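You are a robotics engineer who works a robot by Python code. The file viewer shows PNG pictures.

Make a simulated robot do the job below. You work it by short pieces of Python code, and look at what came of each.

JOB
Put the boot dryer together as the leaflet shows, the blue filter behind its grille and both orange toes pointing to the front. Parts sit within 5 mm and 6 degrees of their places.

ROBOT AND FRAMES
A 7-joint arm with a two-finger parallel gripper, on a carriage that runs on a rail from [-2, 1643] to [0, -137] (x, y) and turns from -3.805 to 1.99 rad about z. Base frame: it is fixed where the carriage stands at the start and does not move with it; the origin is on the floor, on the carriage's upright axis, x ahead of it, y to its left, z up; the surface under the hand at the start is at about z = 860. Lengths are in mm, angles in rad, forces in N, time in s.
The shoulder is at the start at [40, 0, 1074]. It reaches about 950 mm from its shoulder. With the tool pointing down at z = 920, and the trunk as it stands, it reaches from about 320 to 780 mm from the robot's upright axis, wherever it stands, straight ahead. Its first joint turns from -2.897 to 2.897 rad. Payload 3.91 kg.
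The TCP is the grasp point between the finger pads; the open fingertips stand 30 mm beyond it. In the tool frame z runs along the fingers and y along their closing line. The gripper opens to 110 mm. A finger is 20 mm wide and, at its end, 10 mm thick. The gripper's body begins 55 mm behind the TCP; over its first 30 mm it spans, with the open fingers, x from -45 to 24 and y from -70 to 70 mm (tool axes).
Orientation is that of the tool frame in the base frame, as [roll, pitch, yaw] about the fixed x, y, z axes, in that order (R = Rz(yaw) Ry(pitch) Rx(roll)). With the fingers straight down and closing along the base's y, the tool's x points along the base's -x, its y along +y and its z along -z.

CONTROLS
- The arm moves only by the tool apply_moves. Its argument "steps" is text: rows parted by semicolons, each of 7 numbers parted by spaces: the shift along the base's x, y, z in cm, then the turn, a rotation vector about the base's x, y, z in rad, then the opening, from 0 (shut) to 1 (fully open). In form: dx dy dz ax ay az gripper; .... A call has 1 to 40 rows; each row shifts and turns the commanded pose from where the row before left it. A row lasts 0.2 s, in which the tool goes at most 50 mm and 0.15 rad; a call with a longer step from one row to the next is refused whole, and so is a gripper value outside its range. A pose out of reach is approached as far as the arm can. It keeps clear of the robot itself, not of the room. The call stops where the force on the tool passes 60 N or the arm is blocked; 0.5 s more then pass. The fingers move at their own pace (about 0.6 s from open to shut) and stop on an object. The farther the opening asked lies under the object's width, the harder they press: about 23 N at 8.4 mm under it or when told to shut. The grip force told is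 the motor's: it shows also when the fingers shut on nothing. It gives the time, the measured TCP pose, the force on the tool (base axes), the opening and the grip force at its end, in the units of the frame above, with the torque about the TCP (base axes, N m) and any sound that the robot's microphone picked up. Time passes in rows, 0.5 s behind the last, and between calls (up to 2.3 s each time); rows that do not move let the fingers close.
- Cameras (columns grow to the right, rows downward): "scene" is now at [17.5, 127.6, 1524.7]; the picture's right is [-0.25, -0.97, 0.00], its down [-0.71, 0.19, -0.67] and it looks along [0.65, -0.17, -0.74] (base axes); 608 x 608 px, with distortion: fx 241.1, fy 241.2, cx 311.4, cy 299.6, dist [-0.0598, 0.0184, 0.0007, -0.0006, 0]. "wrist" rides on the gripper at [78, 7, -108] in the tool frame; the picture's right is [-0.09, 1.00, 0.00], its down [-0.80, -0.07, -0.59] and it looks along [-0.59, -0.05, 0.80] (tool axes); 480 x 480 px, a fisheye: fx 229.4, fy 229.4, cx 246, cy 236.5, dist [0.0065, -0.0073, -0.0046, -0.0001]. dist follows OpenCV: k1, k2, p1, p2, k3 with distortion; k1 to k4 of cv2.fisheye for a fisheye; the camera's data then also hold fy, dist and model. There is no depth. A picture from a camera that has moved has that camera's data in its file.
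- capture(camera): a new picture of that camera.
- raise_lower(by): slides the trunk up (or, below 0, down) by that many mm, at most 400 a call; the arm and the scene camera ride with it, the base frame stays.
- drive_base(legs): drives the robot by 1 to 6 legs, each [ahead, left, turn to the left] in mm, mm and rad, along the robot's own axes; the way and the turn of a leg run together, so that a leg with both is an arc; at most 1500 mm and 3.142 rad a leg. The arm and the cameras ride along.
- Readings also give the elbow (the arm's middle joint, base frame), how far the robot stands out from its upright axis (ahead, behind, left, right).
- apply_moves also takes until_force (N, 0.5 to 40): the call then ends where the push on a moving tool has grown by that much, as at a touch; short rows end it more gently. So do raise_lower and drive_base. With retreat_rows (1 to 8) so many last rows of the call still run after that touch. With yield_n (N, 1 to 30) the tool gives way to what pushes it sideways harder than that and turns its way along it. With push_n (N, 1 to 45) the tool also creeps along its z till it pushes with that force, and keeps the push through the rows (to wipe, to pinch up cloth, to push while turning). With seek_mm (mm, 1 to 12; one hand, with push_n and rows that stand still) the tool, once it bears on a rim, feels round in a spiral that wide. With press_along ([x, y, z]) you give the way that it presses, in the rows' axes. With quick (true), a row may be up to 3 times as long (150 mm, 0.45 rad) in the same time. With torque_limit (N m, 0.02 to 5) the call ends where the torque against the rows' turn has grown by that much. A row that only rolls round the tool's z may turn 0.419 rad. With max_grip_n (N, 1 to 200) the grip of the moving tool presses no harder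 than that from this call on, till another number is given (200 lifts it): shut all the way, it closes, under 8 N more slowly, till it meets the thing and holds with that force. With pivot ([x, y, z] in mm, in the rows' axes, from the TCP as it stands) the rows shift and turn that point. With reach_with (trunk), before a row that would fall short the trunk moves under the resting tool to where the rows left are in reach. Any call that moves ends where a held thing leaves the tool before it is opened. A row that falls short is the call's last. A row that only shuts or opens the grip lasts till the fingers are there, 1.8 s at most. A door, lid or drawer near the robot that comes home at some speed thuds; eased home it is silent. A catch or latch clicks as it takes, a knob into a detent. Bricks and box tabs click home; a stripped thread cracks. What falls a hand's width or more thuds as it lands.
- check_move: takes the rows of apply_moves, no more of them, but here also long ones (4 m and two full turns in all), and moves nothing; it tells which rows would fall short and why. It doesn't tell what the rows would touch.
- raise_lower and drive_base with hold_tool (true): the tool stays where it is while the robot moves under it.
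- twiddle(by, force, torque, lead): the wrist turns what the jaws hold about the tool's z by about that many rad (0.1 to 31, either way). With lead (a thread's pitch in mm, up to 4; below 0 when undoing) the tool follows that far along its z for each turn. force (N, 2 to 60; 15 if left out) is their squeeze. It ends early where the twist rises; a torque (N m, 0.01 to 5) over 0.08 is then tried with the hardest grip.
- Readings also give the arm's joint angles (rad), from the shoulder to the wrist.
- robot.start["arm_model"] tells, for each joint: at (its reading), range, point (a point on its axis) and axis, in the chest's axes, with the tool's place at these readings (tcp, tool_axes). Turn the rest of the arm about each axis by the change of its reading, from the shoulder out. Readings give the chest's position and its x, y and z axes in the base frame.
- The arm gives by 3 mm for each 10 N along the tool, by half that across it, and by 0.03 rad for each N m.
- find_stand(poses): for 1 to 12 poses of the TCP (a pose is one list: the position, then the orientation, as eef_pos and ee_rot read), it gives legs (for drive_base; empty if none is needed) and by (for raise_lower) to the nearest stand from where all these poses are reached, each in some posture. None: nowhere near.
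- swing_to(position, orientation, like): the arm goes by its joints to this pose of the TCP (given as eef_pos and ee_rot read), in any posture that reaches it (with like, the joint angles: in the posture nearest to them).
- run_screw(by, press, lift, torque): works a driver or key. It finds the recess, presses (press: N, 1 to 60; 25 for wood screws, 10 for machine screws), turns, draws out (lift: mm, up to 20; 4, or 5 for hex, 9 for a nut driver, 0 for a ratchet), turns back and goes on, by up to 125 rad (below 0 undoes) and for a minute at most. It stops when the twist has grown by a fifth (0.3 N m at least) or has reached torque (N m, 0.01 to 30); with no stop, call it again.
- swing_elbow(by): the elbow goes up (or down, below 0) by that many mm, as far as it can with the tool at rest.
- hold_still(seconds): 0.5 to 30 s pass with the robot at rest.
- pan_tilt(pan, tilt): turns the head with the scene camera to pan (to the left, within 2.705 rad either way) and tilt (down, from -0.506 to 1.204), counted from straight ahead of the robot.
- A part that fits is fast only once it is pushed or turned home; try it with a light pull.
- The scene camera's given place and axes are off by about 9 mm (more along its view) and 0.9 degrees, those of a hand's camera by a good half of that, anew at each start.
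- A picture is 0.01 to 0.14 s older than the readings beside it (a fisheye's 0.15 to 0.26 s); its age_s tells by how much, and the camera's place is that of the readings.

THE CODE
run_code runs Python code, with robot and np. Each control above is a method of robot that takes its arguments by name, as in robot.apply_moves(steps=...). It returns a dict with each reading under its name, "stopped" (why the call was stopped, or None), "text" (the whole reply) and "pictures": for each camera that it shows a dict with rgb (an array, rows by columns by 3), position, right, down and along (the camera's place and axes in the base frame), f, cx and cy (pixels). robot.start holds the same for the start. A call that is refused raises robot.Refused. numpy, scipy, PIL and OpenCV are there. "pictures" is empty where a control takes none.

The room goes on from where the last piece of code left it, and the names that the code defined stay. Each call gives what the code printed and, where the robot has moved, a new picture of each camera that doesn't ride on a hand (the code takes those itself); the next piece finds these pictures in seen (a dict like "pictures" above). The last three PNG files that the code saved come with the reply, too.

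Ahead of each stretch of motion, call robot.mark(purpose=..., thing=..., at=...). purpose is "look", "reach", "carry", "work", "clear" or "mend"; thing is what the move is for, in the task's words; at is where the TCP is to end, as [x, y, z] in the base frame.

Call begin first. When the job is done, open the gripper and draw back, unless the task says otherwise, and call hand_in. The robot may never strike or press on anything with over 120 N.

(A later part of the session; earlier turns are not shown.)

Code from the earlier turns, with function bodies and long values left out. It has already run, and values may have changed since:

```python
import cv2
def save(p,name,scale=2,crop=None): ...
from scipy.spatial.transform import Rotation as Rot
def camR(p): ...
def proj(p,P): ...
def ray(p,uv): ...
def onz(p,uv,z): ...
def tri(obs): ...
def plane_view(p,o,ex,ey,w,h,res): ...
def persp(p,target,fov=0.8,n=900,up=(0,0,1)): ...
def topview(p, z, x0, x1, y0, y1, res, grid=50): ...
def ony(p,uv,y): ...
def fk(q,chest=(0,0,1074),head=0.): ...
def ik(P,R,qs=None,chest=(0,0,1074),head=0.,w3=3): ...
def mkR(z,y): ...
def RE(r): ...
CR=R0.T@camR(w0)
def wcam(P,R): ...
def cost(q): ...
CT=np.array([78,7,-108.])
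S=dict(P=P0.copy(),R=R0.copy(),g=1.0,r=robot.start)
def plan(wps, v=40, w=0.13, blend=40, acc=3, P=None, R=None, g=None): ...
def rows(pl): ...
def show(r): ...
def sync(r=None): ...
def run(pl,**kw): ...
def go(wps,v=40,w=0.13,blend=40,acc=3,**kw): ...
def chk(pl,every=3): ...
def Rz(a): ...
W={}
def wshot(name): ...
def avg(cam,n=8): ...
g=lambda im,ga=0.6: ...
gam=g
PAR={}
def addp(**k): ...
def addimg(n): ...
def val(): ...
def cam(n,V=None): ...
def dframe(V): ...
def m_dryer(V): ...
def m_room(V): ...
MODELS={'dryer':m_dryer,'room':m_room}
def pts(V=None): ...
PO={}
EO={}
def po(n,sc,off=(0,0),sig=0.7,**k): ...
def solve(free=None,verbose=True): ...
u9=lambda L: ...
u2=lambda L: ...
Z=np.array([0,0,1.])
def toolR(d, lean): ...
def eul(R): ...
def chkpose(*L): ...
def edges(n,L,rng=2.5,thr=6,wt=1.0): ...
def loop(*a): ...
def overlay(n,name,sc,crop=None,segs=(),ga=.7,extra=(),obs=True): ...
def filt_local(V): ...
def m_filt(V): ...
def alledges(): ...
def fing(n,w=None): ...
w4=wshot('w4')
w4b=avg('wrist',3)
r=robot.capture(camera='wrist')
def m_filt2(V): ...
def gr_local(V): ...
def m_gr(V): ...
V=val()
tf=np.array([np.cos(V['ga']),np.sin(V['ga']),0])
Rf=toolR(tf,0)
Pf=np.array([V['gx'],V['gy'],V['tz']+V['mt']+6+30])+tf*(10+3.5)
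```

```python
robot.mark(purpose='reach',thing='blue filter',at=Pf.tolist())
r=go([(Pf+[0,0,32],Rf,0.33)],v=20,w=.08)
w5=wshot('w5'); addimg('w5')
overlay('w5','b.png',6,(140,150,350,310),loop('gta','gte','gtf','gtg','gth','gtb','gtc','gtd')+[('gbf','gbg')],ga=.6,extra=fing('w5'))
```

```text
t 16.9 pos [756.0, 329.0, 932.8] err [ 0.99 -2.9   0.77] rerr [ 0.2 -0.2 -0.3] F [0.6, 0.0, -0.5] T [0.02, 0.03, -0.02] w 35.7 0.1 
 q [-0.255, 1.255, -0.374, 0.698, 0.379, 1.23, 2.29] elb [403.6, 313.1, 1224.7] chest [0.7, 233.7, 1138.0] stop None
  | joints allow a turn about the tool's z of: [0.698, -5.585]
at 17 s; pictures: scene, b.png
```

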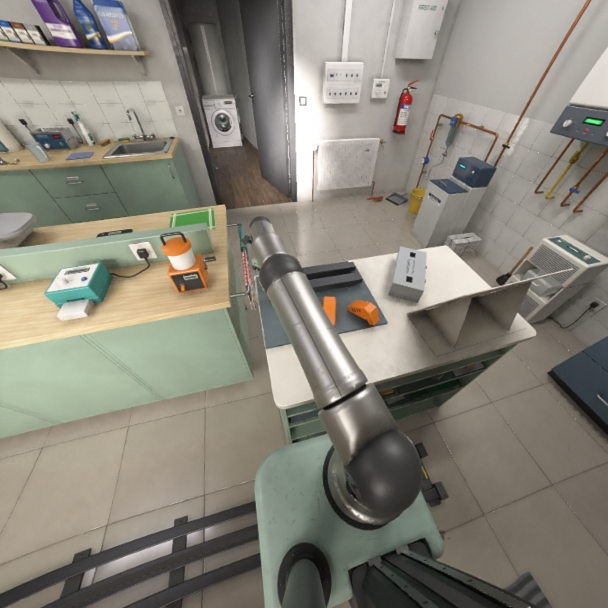

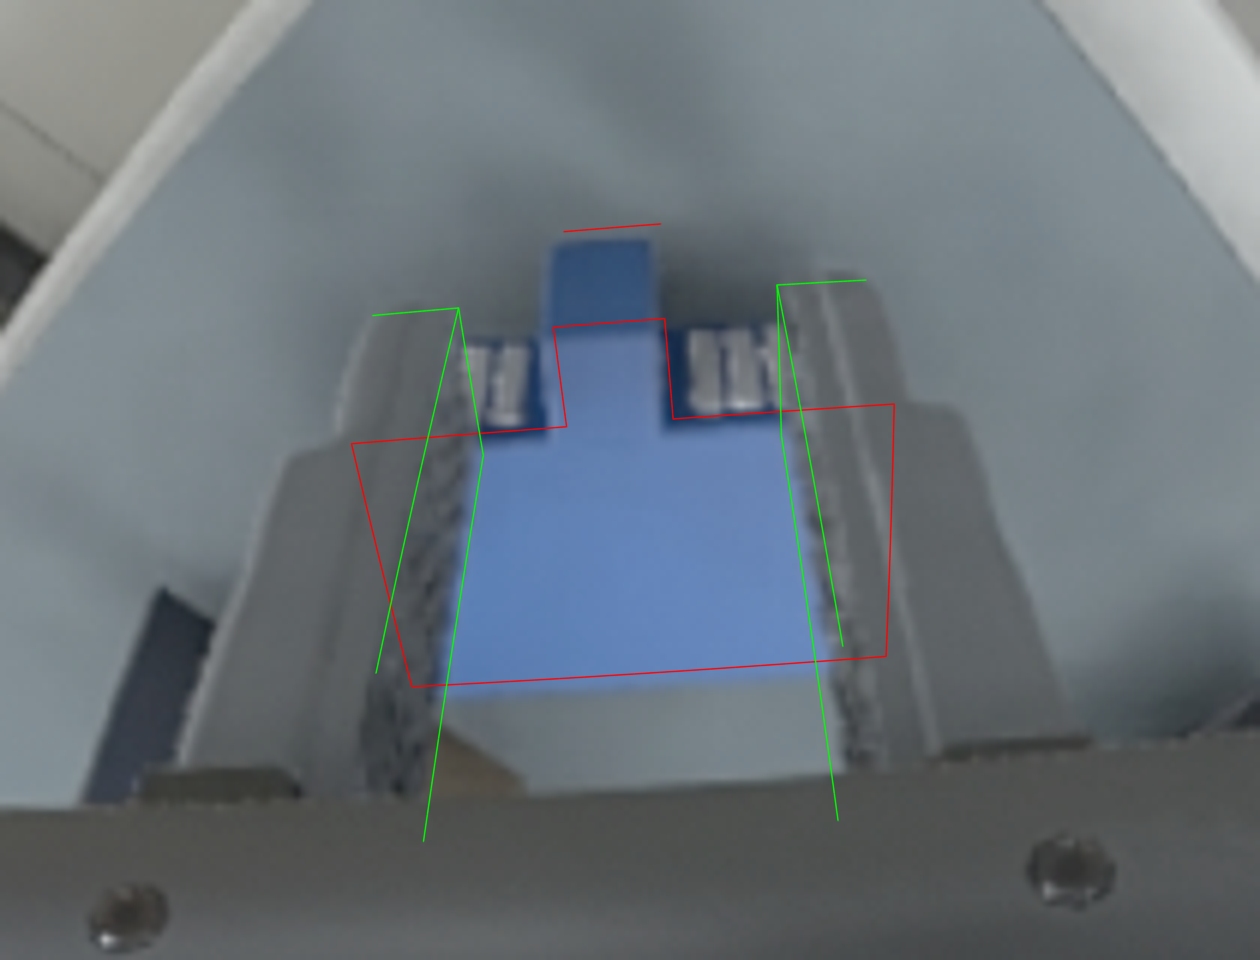

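```python
def addimg(n):
    for i,s in enumerate([.9,.9,.9,.002,.002,.002]):
        k=n+'_%d'%i; PAR[k]=[PAR.get(k,[0.])[0],0.,s]
for n in ('w0','w1','w2','w3','w4','w5','s3','s4','s5'): addimg(n)
def toolpose(n,V=None):
    V=V or val(); p=W[n]; d=np.array([V.get(n+'_%d'%i,0) for i in range(6)]); R=camR(p)
    Rn=R@Rot.from_rotvec(d[3:]).as_matrix()@CR.T; u,_,vt=np.linalg.svd(Rn); Rn=u@vt
    return p['position']+R@d[:3]-Rn@CT,Rn
for n in ('w0','w1','w2','w3','w4','w5'):
    p=W[n]; print(n,p['R'].T@(p['position']-p['P']),Rot.from_matrix(p['R'].T@camR(p)@CR.T).as_rotvec()*1000,'| cmd',p['Rc'].T@(p['position']-p['Pc']),Rot.from_matrix(p['Rc'].T@camR(p)@CR.T).as_rotvec()*1000)
po('w5',6,(140,150),gbf=(553,244),gbg=(652,238),gtf=(545,338),gtg=(657,333),gte=(550,440),gth=(662,433))
EO.pop(('w3','fte','ftf'));EO.pop(('w3','fta','ftd'))
solve(verbose=False)
edges('w5',[('gbf','gbg'),('gtf','gtg'),('gte','gtf'),('gtg','gth'),('gth','gtb',0,.5),('gte','gta',0,.35),('gtd','gtc',.12,.85),('m11','m10',0,.12),('m11','m01',0,.4)],1.5)
solve(); print(toolpose('w5')[0],S['P'])
```

```text
w0 [  76.4     8.43 -108.86] [ 0. -0. -0.] | cmd [  76.4     8.43 -108.86] [ 0. -0. -0.]
w1 [  77.44    6.82 -108.42] [ 0.14 -1.81  1.19] | cmd [  78.86    6.27 -109.37] [0.21 2.17 2.29]
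w2 [  75.95    6.23 -109.31] [-0.5  -1.47  0.98] | cmd [  76.76    7.03 -110.47] [2.33 4.69 3.06]
w3 [  78.56    6.63 -108.28] [ 0.09 -1.49  1.6 ] | cmd [  79.2     8.52 -109.15] [-1.88  0.45  2.62]
w4 [  77.37    6.93 -107.38] [-3.42 -2.28  1.58] | cmd [  75.95    8.46 -108.59] [2.42 0.37 0.57]
w5 [  79.37    5.91 -106.7 ] [-1.74 -4.22  0.27] | cmd [  77.26    8.86 -107.87] [-2.34  0.78  4.94]
cost 99.9 wc0=0.09247(1.1) wc1=-3.035(1.2) wc2=0.3471(1.2) wc3=-0.003149(0.0026) wc4=0.007159(0.0024) wc5=-0.004361(0.0019) sc0=1.489(3) sc1=3.188(3) sc2=7.835(1.8) sc3=-0.01494(0.0033) sc4=0.01821(0.0032) sc5=-0.01031(0.0018) tz=860.2(1.5) mt=2.617(0.84) dx=654.7(1) dy=-257.9(0.99) da=-0.6225(0.0027) dL=259.8(1.1) dW=119.5(0.5) dH=71.81(1) ss=170.3(0.74) so=0.3115(0.23) sa=36.85(0.3) sb=24.86(0.27) mx0=453.5(0.87) mx1=818.5(0.93) my0=-66.84(0.77) my1=385.9(1) ma=-0.009966(0.0021) bx=476(1) by=-156.1(0.87) bw=417.7(1.9) bh=301.1(1) bt=0.505(0.0056) ba=0.02377(0.0038) fx=793.7(0.94) fy=286.2(1) fa=0.9331(0.0058) fW=68.94(0.5) fD=43.47(0.33) fH=27.71(0.37) ftw=13.61(0.22) ftl=14.34(0.17) gx=744.7(0.94) gy=322.4(1) ga=0.8573(0.0051) rx=658.2(1.2) ry=299.7(1.1) rz=866.9(1.7) ra=0.01664(0.019) rt=0.02029(0.019) rW=90.26(1.2) rH=50.47(1.2) rT=3.935(0.92) rtw=28.15(1.4) rth=31.01(1.3) rtt=10.03(1.2) rto=-0.2436(1.2)
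  res ('w1', 'm00') [0.1 1.6]
  res ('w2', 'b00') [-1.6 -0.2]
  res ('s0', 'b00') [-1.6  0.5]
  res ('w3', 'm01') [-1.5 -1.2]
  res ('w4', 'm11') [ 0.6 -1.4]
  res ('w5', 'gte', 'gtf') (np.float64(-0.92), 10)
[756.5  330.48 930.44] [755.01 331.9  932.03]
at 17 s; pictures: none, as the robot has not moved
```

```python
CT=np.array([77.7,6.8,-108.2]); u,_,vt=np.linalg.svd(CR); CR=Rot.from_rotvec([-.0009,-.0019,.0011]).as_matrix()@u@vt
def fuse(p):
    if 'pos0' in p: return
    p['pos0']=p['position'].copy(); p['M0']=camR(p)
    M=Rot.from_matrix(np.array([camR(p),p['R']@CR])).mean().as_matrix()
    p.update(position=(p['position']+p['P']+p['R']@CT)/2,right=M[:,0],down=M[:,1],along=M[:,2])
def addimg(n):
    for i,s in enumerate([.7,.7,.7,.0015,.0015,.0015]):
        k=n+'_%d'%i; PAR[k]=[PAR.get(k,[0.])[0],0.,s]
for n in ('w0','w1','w2','w3','w4','w5'): fuse(W[n]); addimg(n)
_ws=wshot
def wshot(n):
    p=_ws(n); fuse(p); addimg(n); return p
EO.pop(('w5','gte','gtf'))
solve()
for n in ('w3','w4','w5'): print(toolpose(n)[0]-W[n]['Pc'],Rot.from_matrix(toolpose(n)[1]@W[n]['Rc'].T).as_rotvec()*57.3)
def rebase(n): S['P'],S['R']=toolpose(n)
rebase('w5')
V=val(); tf=np.array([np.cos(V['ga']),np.sin(V['ga']),0])
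Rf=toolR(tf,0); Pf=np.array([V['gx'],V['gy'],V['tz']+V['mt']+6+30])+tf*(10+3.5); print(S['P'],Pf)
r=go([(Pf+[0,0,14],Rf),(Pf,Rf)],v=12,acc=2,blend=5,until_force=6)
if not r['stopped']:
    r=robot.apply_moves(steps='0 0 0 0 0 0 0'); S['g']=0; show(r)
w6=wshot('w6')
overlay('w6','b.png',6,(140,150,350,310),loop('gta','gte','gtf','gtg','gth','gtb','gtc','gtd')+[('gba','gbb'),('gba','gta'),('gbb','gtb')],ga=.6,extra=fing('w6'))
```

```text
cost 98.8 wc0=0.2441(1.1) wc1=-2.533(1.2) wc2=0.6843(1.1) wc3=-0.002629(0.0024) wc4=0.007353(0.0023) wc5=-0.004887(0.0017) sc0=2.242(3) sc1=3.058(3) sc2=8.524(1.7) sc3=-0.01474(0.0032) sc4=0.01795(0.0032) sc5=-0.01023(0.0017) tz=860.5(1.4) mt=2.77(0.83) dx=654.7(0.9) dy=-258.2(0.88) da=-0.6227(0.0025) dL=259.6(1) dW=119.4(0.48) dH=71.68(0.99) ss=170.2(0.71) so=0.3109(0.23) sa=36.83(0.3) sb=24.84(0.27) mx0=453.6(0.77) mx1=818.2(0.8) my0=-67.28(0.66) my1=384.9(0.88) ma=-0.009634(0.002) bx=476.2(0.92) by=-156.4(0.75) bw=417.7(1.8) bh=300.8(0.99) bt=0.5077(0.0052) ba=0.02453(0.0035) fx=793.5(0.81) fy=285.4(0.89) fa=0.933(0.0057) fW=68.75(0.48) fD=43.34(0.31) fH=27.79(0.36) ftw=13.34(0.22) ftl=14.36(0.17) gx=744.5(0.8) gy=321.4(0.88) ga=0.8577(0.0049) rx=658.1(1.1) ry=298.7(0.95) rz=867.3(1.7) ra=0.01655(0.019) rt=0.02062(0.019) rW=90.01(1.2) rH=50.42(1.2) rT=3.95(0.92) rtw=28.12(1.4) rth=30.88(1.3) rtt=9.997(1.2) rto=-0.218(1.2)
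  res ('w1', 'm00') [-0.   1.7]
  res ('w2', 'b00') [-1.9 -0.1]
  res ('s0', 'b00') [-1.6  0.4]
  res ('w3', 'm01') [-1.7 -1.2]
  res ('w4', 'm11') [ 0.7 -1.5]
  res ('w5', 'gte') [ 1.5 -0.3]
[ 1.54 -0.55  0.9 ] [ 0.04 -0.09 -0.13]
[ 0.1  -2.03  1.82] [0.26 0.13 0.08]
[ 1.76 -1.6  -1.48] [ 0.17 -0.21 -0.19]
[756.76 330.3  930.56] [753.37 331.62 899.27]
t 18.6 pos [752.3, 332.7, 900.7] err [-1.07  1.08  1.43] rerr [0.  0.3 0.2] F [0.1, 0.6, -0.1] T [-0.02, 0.01, -0.01] w 35.7 0.0 
 q [-0.258, 1.297, -0.367, 0.7, 0.38, 1.194, 2.286] elb [408.8, 314.6, 1210.5] chest [0.6, 233.8, 1138.0] stop None
  | joints allow a turn about the tool's z of: [0.698, -5.585]
t 19.2 pos [752.4, 332.7, 900.7] err [-0.97  1.08  1.43] rerr [0.  0.3 0.2] F [0.2, 0.3, 1.2] T [-0.04, -0.02, 0.0] w 12.9 22.7 
 q [-0.258, 1.297, -0.367, 0.7, 0.38, 1.194, 2.286] elb [405.5, 319.3, 1206.4] chest [0.7, 233.8, 1138.0] stop None
  | mean force: [0.02, -0.03, -0.09]
  | joints allow a turn about the tool's z of: [0.698, -5.585]
at 19 s; pictures: scene, b.png
```

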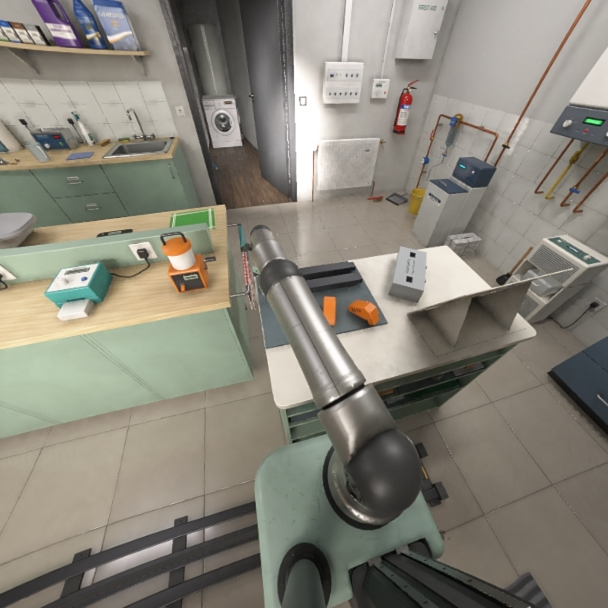

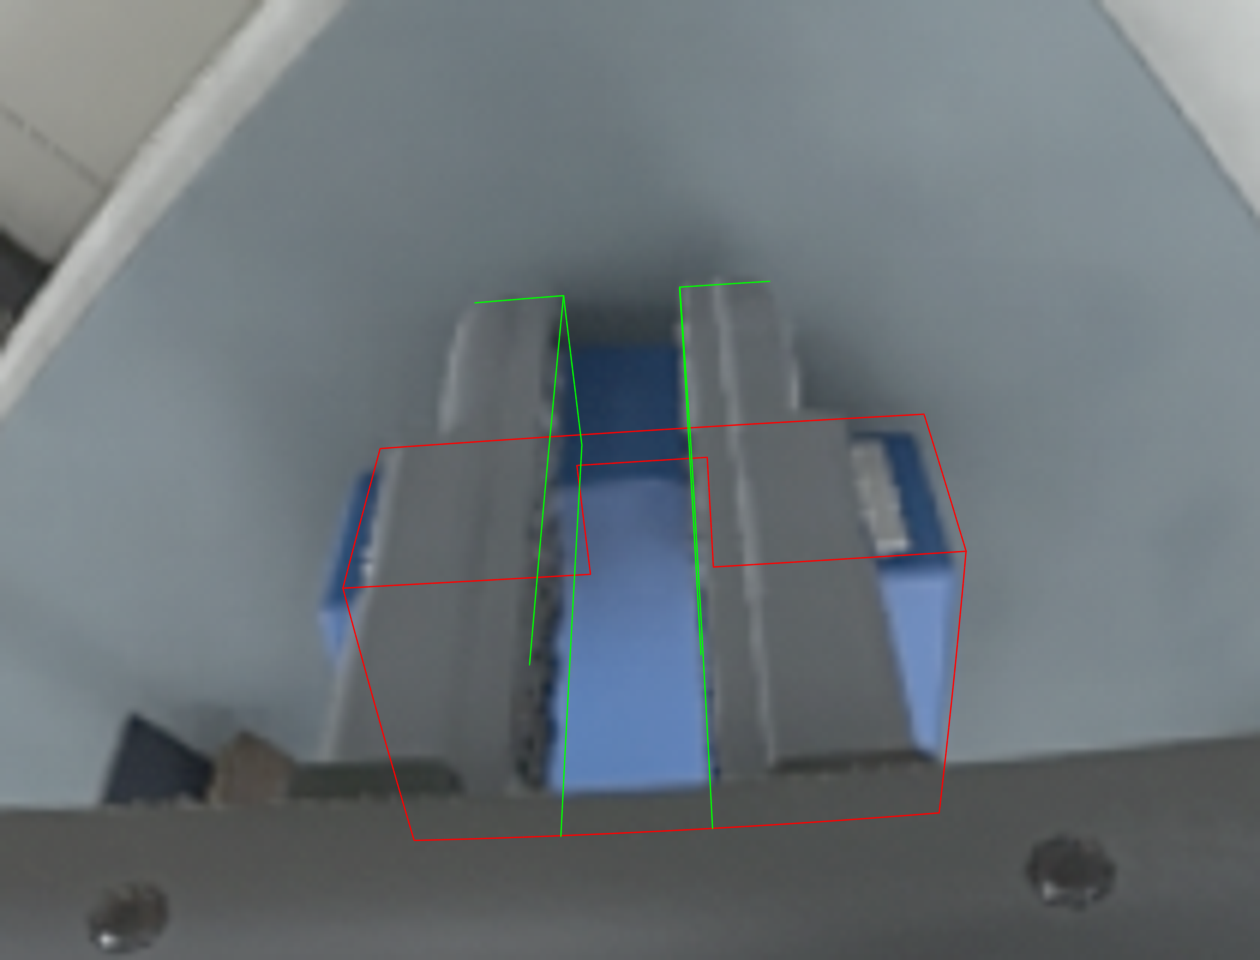

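```python
def dry():
    V=val(); o,R=dframe(V); return o-R[:,1]*V['dW']/2,R[:,0],-R[:,1]
FC,e,f=dry(); print(FC,e,f)
robot.mark(purpose='carry',thing='blue filter',at=(FC+f*16+Z*55).tolist())
r=go([(Pf+[0,0,60],Rf),(Pf+[-4,-12,115],Rf)],v=35,acc=2)
r=robot.drive_base(legs=[[0,-263,0]]); sync(r); show(r); print(r['robot x, y, heading'])
w7=wshot('w7'); save(gam(w7['rgb'],.7),'a.png',2.4)
```

```text
[ 619.91 -306.75  860.5 ] [ 0.81 -0.58 -0.  ] [-0.58 -0.81 -0.  ]
t 20.7 pos [748.7, 318.1, 1014.8] err [-0.67 -1.52  0.53] rerr [0.  0.3 0.1] F [0.1, -0.1, -1.0] T [0.01, 0.02, -0.01] w 12.9 23.4 
 q [-0.25, 1.129, -0.384, 0.717, 0.354, 1.344, 2.274] elb [391.5, 310.3, 1270.9] chest [0.8, 233.8, 1138.0] stop None
  | joints allow a turn about the tool's z of: [0.873, -5.585]
t 22.8 pos [748.6, 59.6, 1015.9] err [0. 0. 0.] rerr [0. 0. 0.] F [0.8, -0.4, -0.1] T [0.0, -0.01, -0.01] w 12.9 22.6 
 q [-0.251, 1.131, -0.384, 0.717, 0.354, 1.342, 2.274] elb [390.0, 47.0, 1271.2] chest [0.0, -28.9, 1139.7] stop None
[1.0, -30.2, -0.0]
at 23 s; pictures: scene, a.png
```

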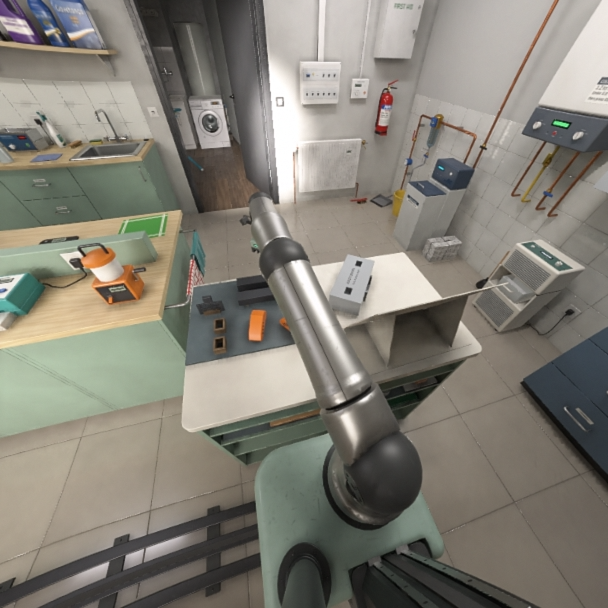

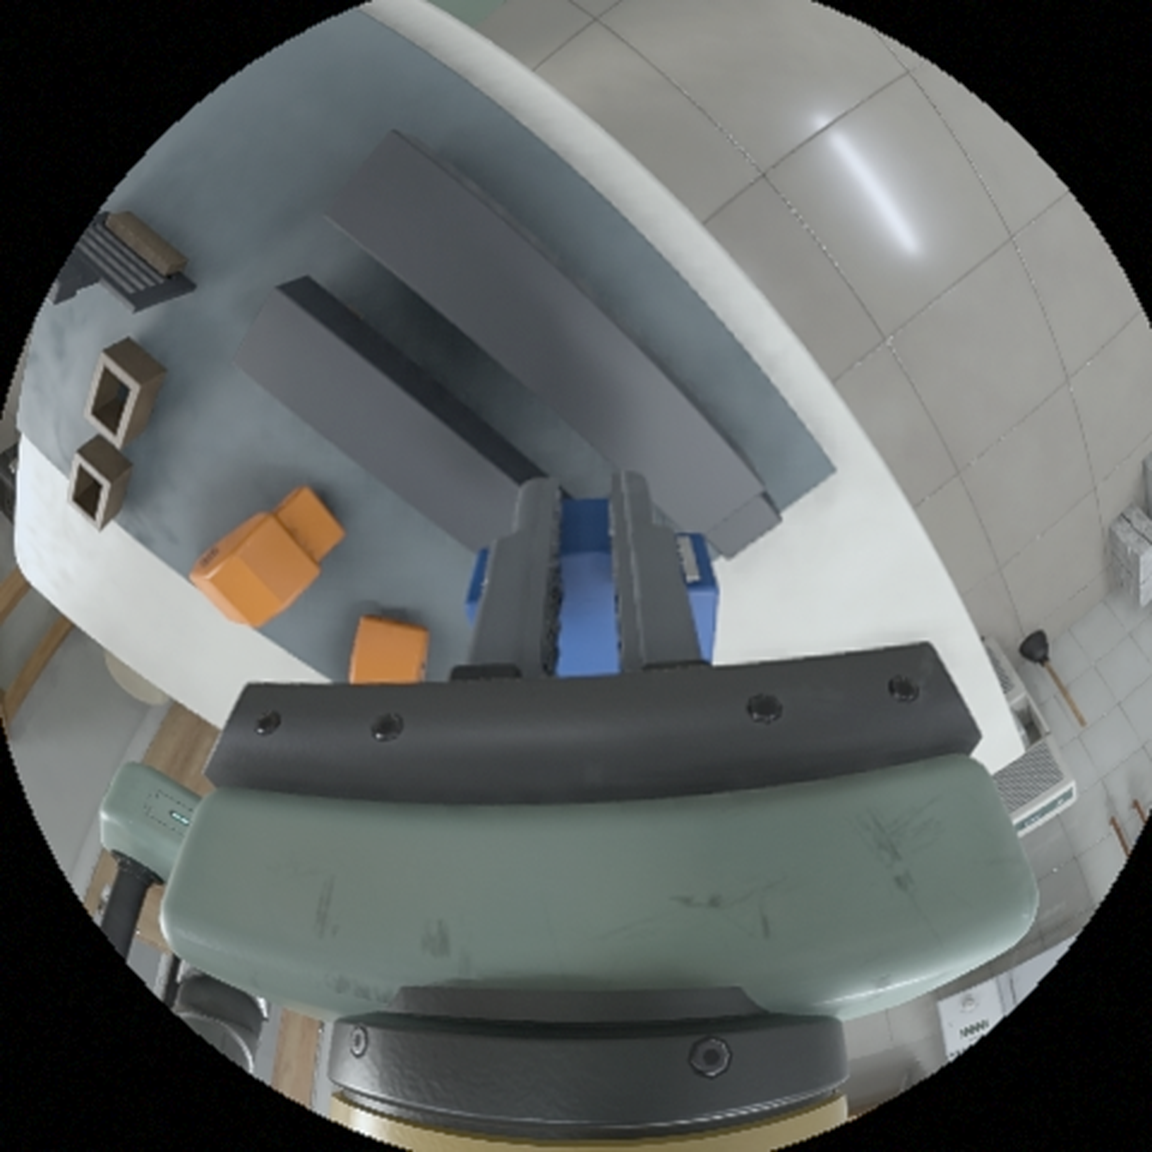

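```python
W['s6']=avg('scene'); addimg('s6')
S['P'],S['R']=toolpose('w7')
Ri=toolR(f,0); PA=FC+55*f-90*e; PA[2]=990
mid=(S['P']+PA)/2
pl=plan([(mid,toolR([np.cos(2.47),np.sin(2.47)],0)),(PA,Ri)],w=.145); chk(pl,6)
r=run(pl)
w8=wshot('w8'); overlay('w8','a.png',2.4,None,loop('dtfl','dtfr','dbfr','dbfl'),ga=.8)
```

```text
25 rows
every row is in reach
0 [ 749.34   59.88 1015.41] [-0.13  1.11 -0.01  0.71  0.01  1.32  2.4 ] 0.0 [ 394.64   16.22 1273.98]
6 [ 698.11  -18.46 1009.87] [-0.02  0.9   0.    1.15 -0.    1.1   1.59] 0.0 [ 361.18  -23.76 1346.23]
12 [ 636.64 -112.46 1003.21] [ 0.14  0.76  0.    1.44 -0.    0.94  0.6 ] 0.0 [ 326.24  -69.05 1389.28]
18 [ 575.66 -205.73  996.6 ] [ 0.32  0.68  0.    1.61 -0.    0.85 -0.43] 0.0 [ 295.22 -113.24 1410.96]
24 [ 518.11 -293.75  990.37] [ 0.51  0.65  0.    1.68 -0.    0.8  -1.41] 0.0 [ 268.54 -155.56 1418.19]
25 [ 514.72 -298.93  990.  ] [ 0.52  0.65  0.    1.69 -0.    0.8  -1.47] 0.0 [ 267.06 -158.06 1418.26]
t 28.8 pos [515.7, -298.8, 989.4] err [ 0.98  0.13 -0.6 ] rerr [ 0.2 -0.  -0.1] F [-0.7, -0.8, -0.4] T [-0.02, 0.0, 0.0] w 12.8 23.5 
 q [0.738, 0.67, 0.3, 1.689, -0.25, 0.82, -1.274] elb [243.1, -198.8, 1413.9] chest [0.0, -29.4, 1139.7] stop None
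  | joints allow a turn about the tool's z of: [5.236, -2.269]
at 29 s; pictures: scene, a.png
```

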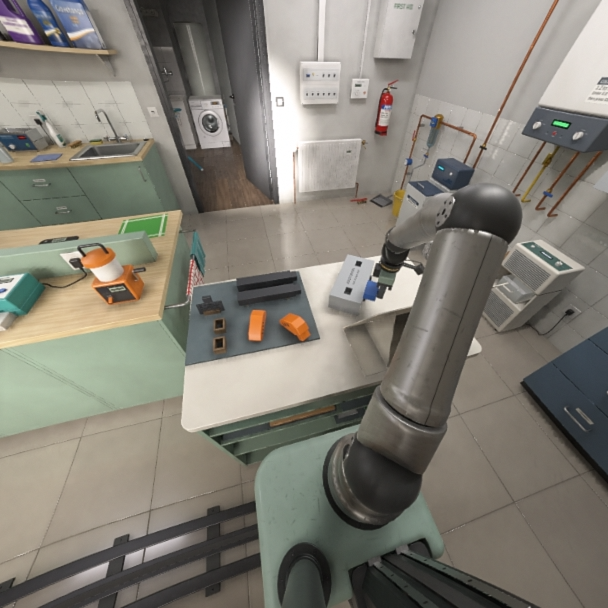

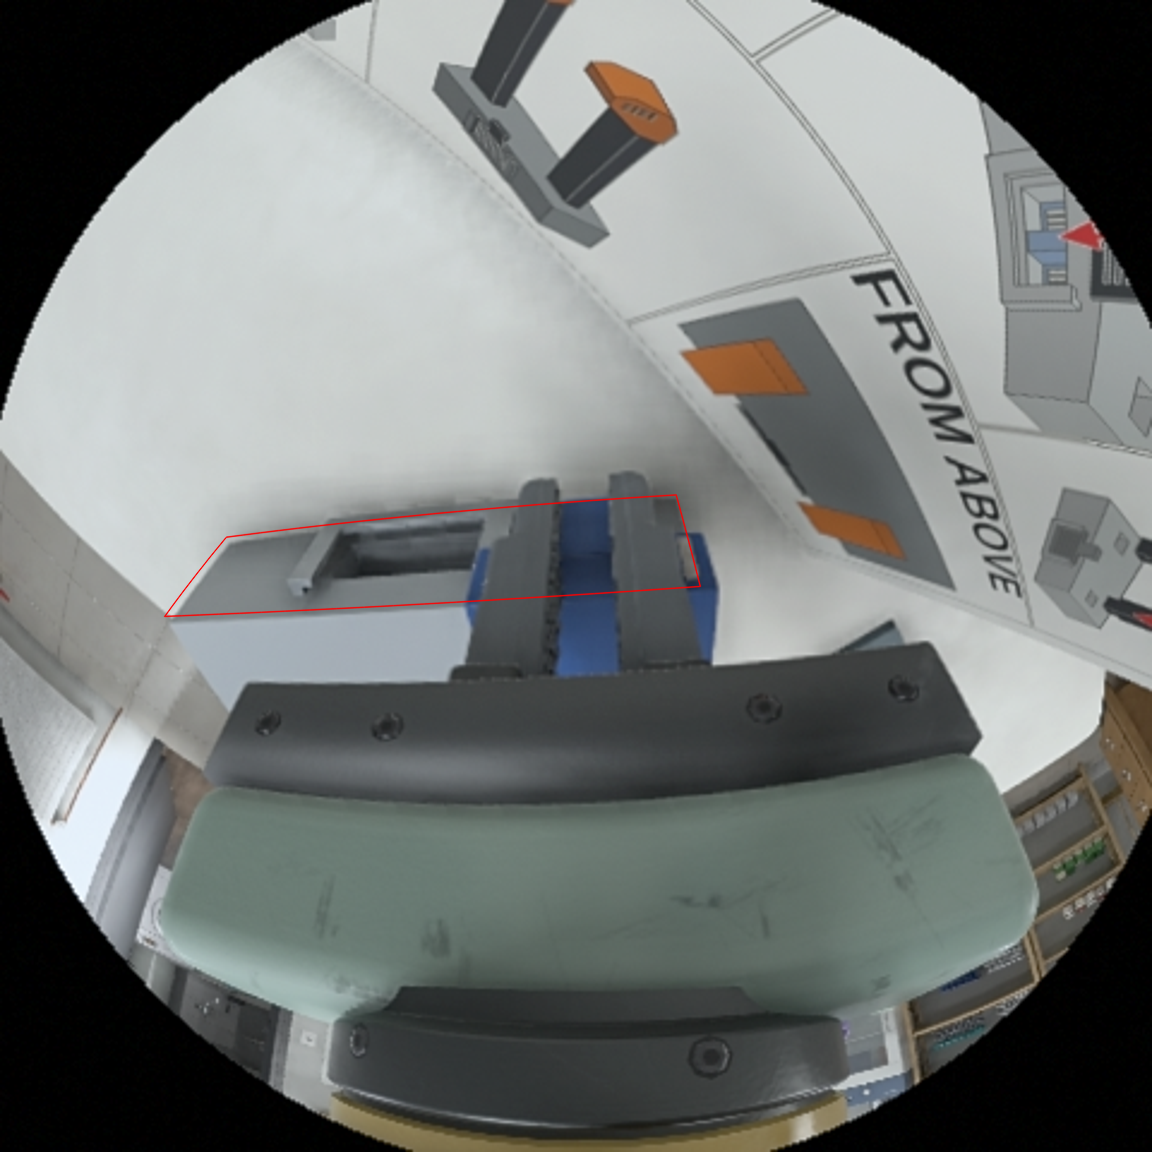

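```python
W['w8']['rgb']=avg('wrist',10)['rgb']
edges('w8',[('dtfl','dtfr',.42,1),('dtfr','dbfr'),('dtfr','dtbr',0,.6)],2)
edges('w7',[('m10','m11',0,.8),('m10','m00',0,.08),('m00','m01',.4,.58)],2.5)
po('w8',2.4,m00=(892,621)); po('w7',2.4,m10=(837,469))
solve(); FC,e,f=dry()
im=plane_view(cam('w8'),FC-e*70+Z*80,e,-Z,210,100,7).copy()
for h in range(0,80,10): cv2.line(im,(0,(80-h)*7),(15,(80-h)*7),(255,0,0),1); cv2.putText(im,str(h),(18,(80-h)*7+4),0,.4,(255,0,0))
for h in range(-60,140,10): cv2.line(im,((h+70)*7,0),((h+70)*7,15),(255,0,0),1); cv2.putText(im,str(h),((h+70)*7-10,28),0,.4,(255,0,0))
save(gam(im,.7),'a.png',1)
overlay('w8','b.png',11,(105,190,230,265),ga=.7)
v=persp(cam('w8'),w8['position']+ray(w8,[437,100])[0]*100,0.6,800); save(v,'c.png',1)
```

```text
no edge w8 ('dtfr', 'dbfr')
cost 108.4 wc0=0.7955(0.83) wc1=-2.667(1.1) wc2=0.3916(1) wc3=-0.002813(0.0021) wc4=0.007192(0.0018) wc5=-0.005162(0.0016) sc0=2.312(2.8) sc1=2.993(2.8) sc2=8.741(1.6) sc3=-0.01467(0.003) sc4=0.01793(0.0029) sc5=-0.00954(0.0015) tz=860.5(1.4) mt=2.885(0.82) dx=655.1(0.75) dy=-258.5(0.57) da=-0.6228(0.0021) dL=259.8(0.86) dW=119.6(0.4) dH=71.34(0.93) ss=170.4(0.61) so=0.3448(0.23) sa=36.87(0.29) sb=24.87(0.26) mx0=453.9(0.66) mx1=818.4(0.7) my0=-67.41(0.52) my1=384.9(0.79) ma=-0.01041(0.0016) bx=476.4(0.88) by=-156.4(0.66) bw=418.2(1.6) bh=300.9(0.89) bt=0.5086(0.0051) ba=0.02482(0.0033) fx=793.8(0.76) fy=285.2(0.73) fa=0.9332(0.0057) fW=68.79(0.46) fD=43.38(0.27) fH=27.79(0.35) ftw=13.35(0.22) ftl=14.37(0.16) gx=744.9(0.75) gy=321.2(0.72) ga=0.8579(0.0049) rx=658.3(1.1) ry=298.6(0.84) rz=867.5(1.6) ra=0.01587(0.019) rt=0.02062(0.019) rW=89.92(1.2) rH=50.42(1.2) rT=3.969(0.91) rtw=28.03(1.4) rth=30.84(1.3) rtt=10(1.2) rto=-0.2274(1.2)
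  res ('w1', 'm00') [-0.1  1.7]
  res ('w2', 'b00') [-2.  -0.1]
  res ('s0', 'b00') [-1.6  0.4]
  res ('w3', 'm01') [-1.7 -1.5]
  res ('w4', 'm11') [ 0.7 -1.5]
  res ('w5', 'gte') [ 1.5 -0.3]
  res ('w8', 'm00') [ 1.4 -0.3]
  res ('w8', 'dtfl', 'dtfr') (np.float64(0.07), 3)
at 29 s; pictures: a.png, b.png, c.png
```

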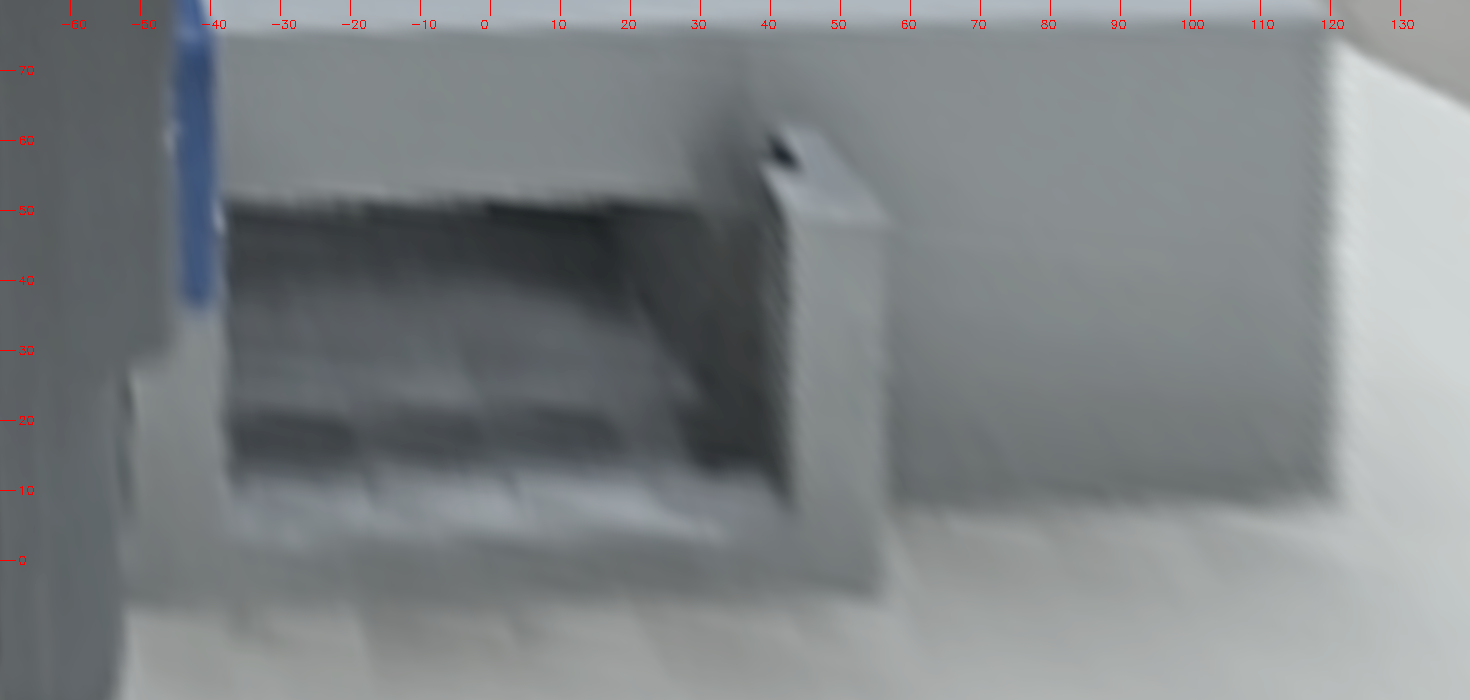

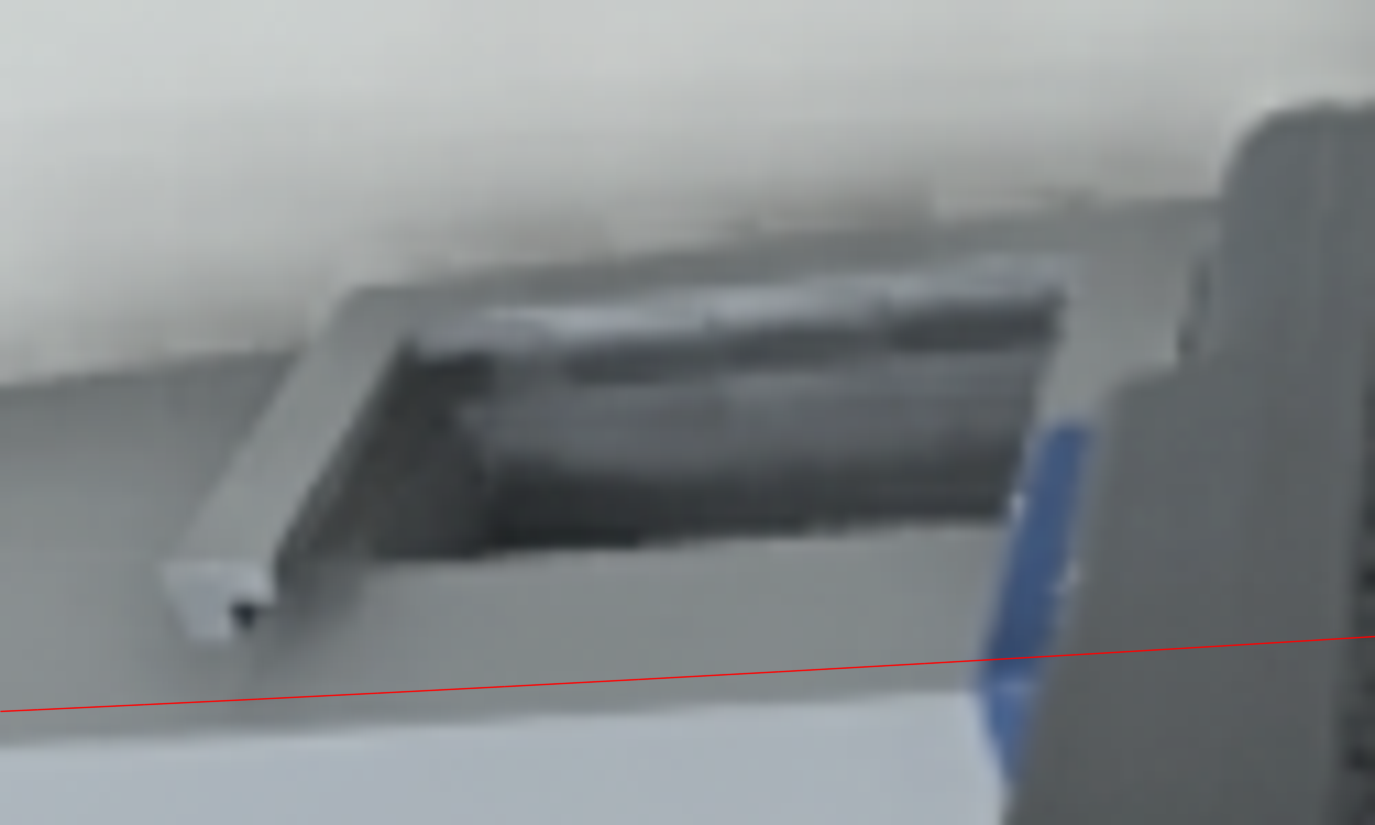

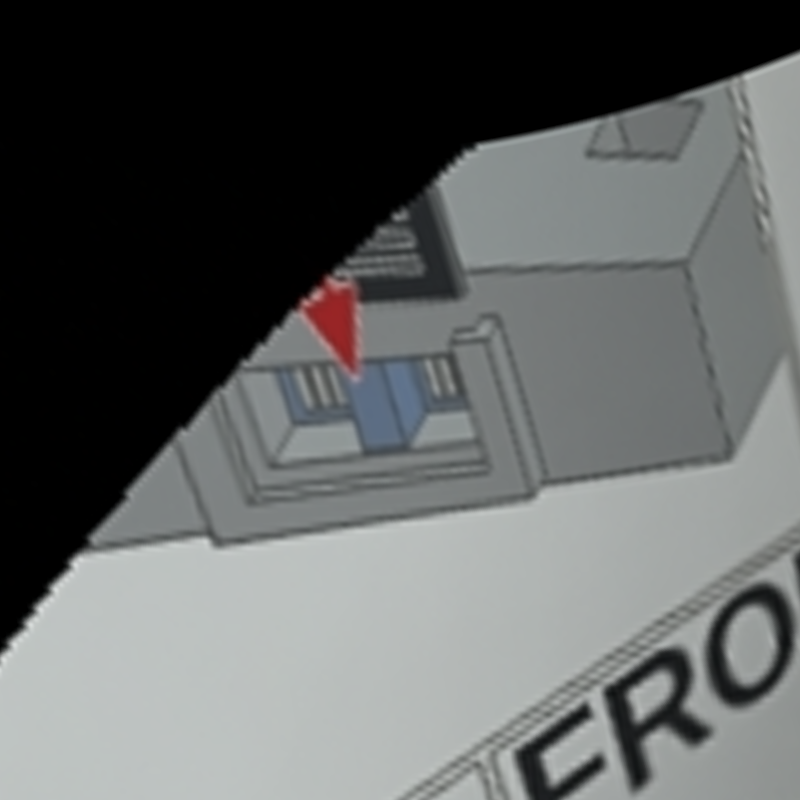

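```python
addp(pz0=(17,4),pz1=(47,4),pW=(71,3),lo=(52,3),li=(41,3),ld=(9,2),lh=(58,4),lb=(7,3),lg=(46,2),lt=(5.5,1.5))
def m_front(V):
    o,R=dframe(V); Q={}; F=lambda a,d,h:o+R@[a,-V['dW']/2-d,h]
    for s,c in (('l',-1),('r',1)):
        Q['p0'+s]=F(c*V['pW']/2,0,V['pz0']); Q['p1'+s]=F(c*V['pW']/2,0,V['pz1'])
        Q['lot'+s]=F(c*V['lo'],V['ld'],V['lh']); Q['lob'+s]=F(c*V['lo'],V['ld'],0); Q['low'+s]=F(c*V['lo'],0,V['lh'])
        Q['lit'+s]=F(c*V['li'],V['ld'],V['lh']); Q['lib'+s]=F(c*V['li'],V['ld'],V['lb']); Q['liw'+s]=F(c*V['li'],0,V['lb'])
        Q['lgw'+s]=F(c*V['lg'],0,V['lh']); Q['lgt'+s]=F(c*V['lg'],V['lt'],V['lh']); Q['lgi'+s]=F(c*V['li'],V['lt'],V['lh'])
    return Q
MODELS['front']=m_front
c8=cam('w8')
for k,(a,h) in dict(dtfr=(120,75),dbfr=(121,7.5)).items(): PO[('w8',k)]=(proj(c8,FC+e*a+Z*h)[0],.7)
EO.pop(('w8','dtfl','dtfr')); EO.pop(('w8','dtfr','dtbr'))
po('w8',11,(105,190),lotr=(160,566),litr=(272,562),lowr=(192,644),lobr=(350,288),libl=(1070,258))
solve(verbose=False)
for i in range(2):
    edges('w8',[('dtfl','dtfr',.42,1),('dtfr','dbfr'),('dtfr','dtbr',0,.6),('dbfl','dbfr',.8,1),('p1l','p1r',.1,.9),('lotr','lobr',.5,1),('litr','libr',0,.8),('litl','libl',.6,.9),('lobl','lobr')],1.5,4)
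    edges('w8',[('p0l','p0r',.1,.7),('liwl','liwr',.15,.7)],1.2,4)
    solve(verbose=i==1)
FRONT=loop('p0l','p0r','p1r','p1l')+loop('lotr','lowr','lgwr','lgtr','lgir','litr')+loop('lotl','lowl','lgwl','lgtl','lgil','litl')+[('libl','libr'),('lotl','lobl'),('lotr','lobr'),('lobl','lobr'),('litl','libl'),('litr','libr')]
overlay('w8','b.png',8,(60,180,240,290),FRONT,ga=.7)
overlay('w1','a.png',7,(240,0,440,125),FRONT,ga=1)
```

```text
no edge w8 ('liwl', 'liwr', 0.15, 0.7)
no edge w8 ('liwl', 'liwr', 0.15, 0.7)
cost 124.3 wc0=0.1276(0.67) wc1=-3.898(1) wc2=-0.3769(0.99) wc3=-0.00444(0.002) wc4=0.008885(0.0016) wc5=-0.00562(0.0015) sc0=3.543(2.8) sc1=2.258(2.8) sc2=9.1(1.6) sc3=-0.01518(0.003) sc4=0.0156(0.0029) sc5=-0.01087(0.0015) tz=860.7(1.4) mt=2.41(0.72) dx=655.3(0.61) dy=-257(0.51) da=-0.6186(0.0021) dL=258.7(0.77) dW=119.2(0.36) dH=71.64(0.5) ss=169.8(0.55) so=0.3618(0.23) sa=36.74(0.28) sb=24.79(0.26) mx0=454(0.64) mx1=818.9(0.61) my0=-66.84(0.5) my1=385.9(0.77) ma=-0.009265(0.0015) bx=477(0.84) by=-155.8(0.65) bw=417.7(1.6) bh=300.3(0.82) bt=0.508(0.0049) ba=0.02608(0.0033) fx=794.2(0.67) fy=286.3(0.71) fa=0.9337(0.0057) fW=68.98(0.45) fD=43.55(0.27) fH=27.77(0.35) ftw=13.37(0.22) ftl=14.41(0.16) gx=745(0.67) gy=322.2(0.69) ga=0.8584(0.0049) rx=658.5(1) ry=299.6(0.83) rz=867.6(1.6) ra=0.01615(0.019) rt=0.02068(0.019) rW=89.85(1.2) rH=50.41(1.2) rT=3.985(0.91) rtw=28.15(1.4) rth=30.88(1.3) rtt=9.997(1.2) rto=-0.2831(1.2) pz0=15.38(0.65) pz1=45.89(0.59) pW=71(3) lo=52.42(0.42) li=39.19(0.26) ld=7.875(0.34) lh=54.72(0.79) lb=10.68(1.4) lg=46(2) lt=5.5(1.5)
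  res ('w1', 'm00') [0.  1.5]
  res ('w2', 'b00') [-2.1 -0. ]
  res ('s0', 'b00') [-1.6  0.4]
  res ('w3', 'm01') [-1.7 -1.5]
  res ('w4', 'm11') [ 0.7 -1.5]
  res ('w0', 'rvfr') [-1.4  0.3]
  res ('w5', 'gte') [ 1.5 -0.3]
  res ('w8', 'dtfr') [-1.6  1.3]
at 29 s; pictures: b.png, a.png
```

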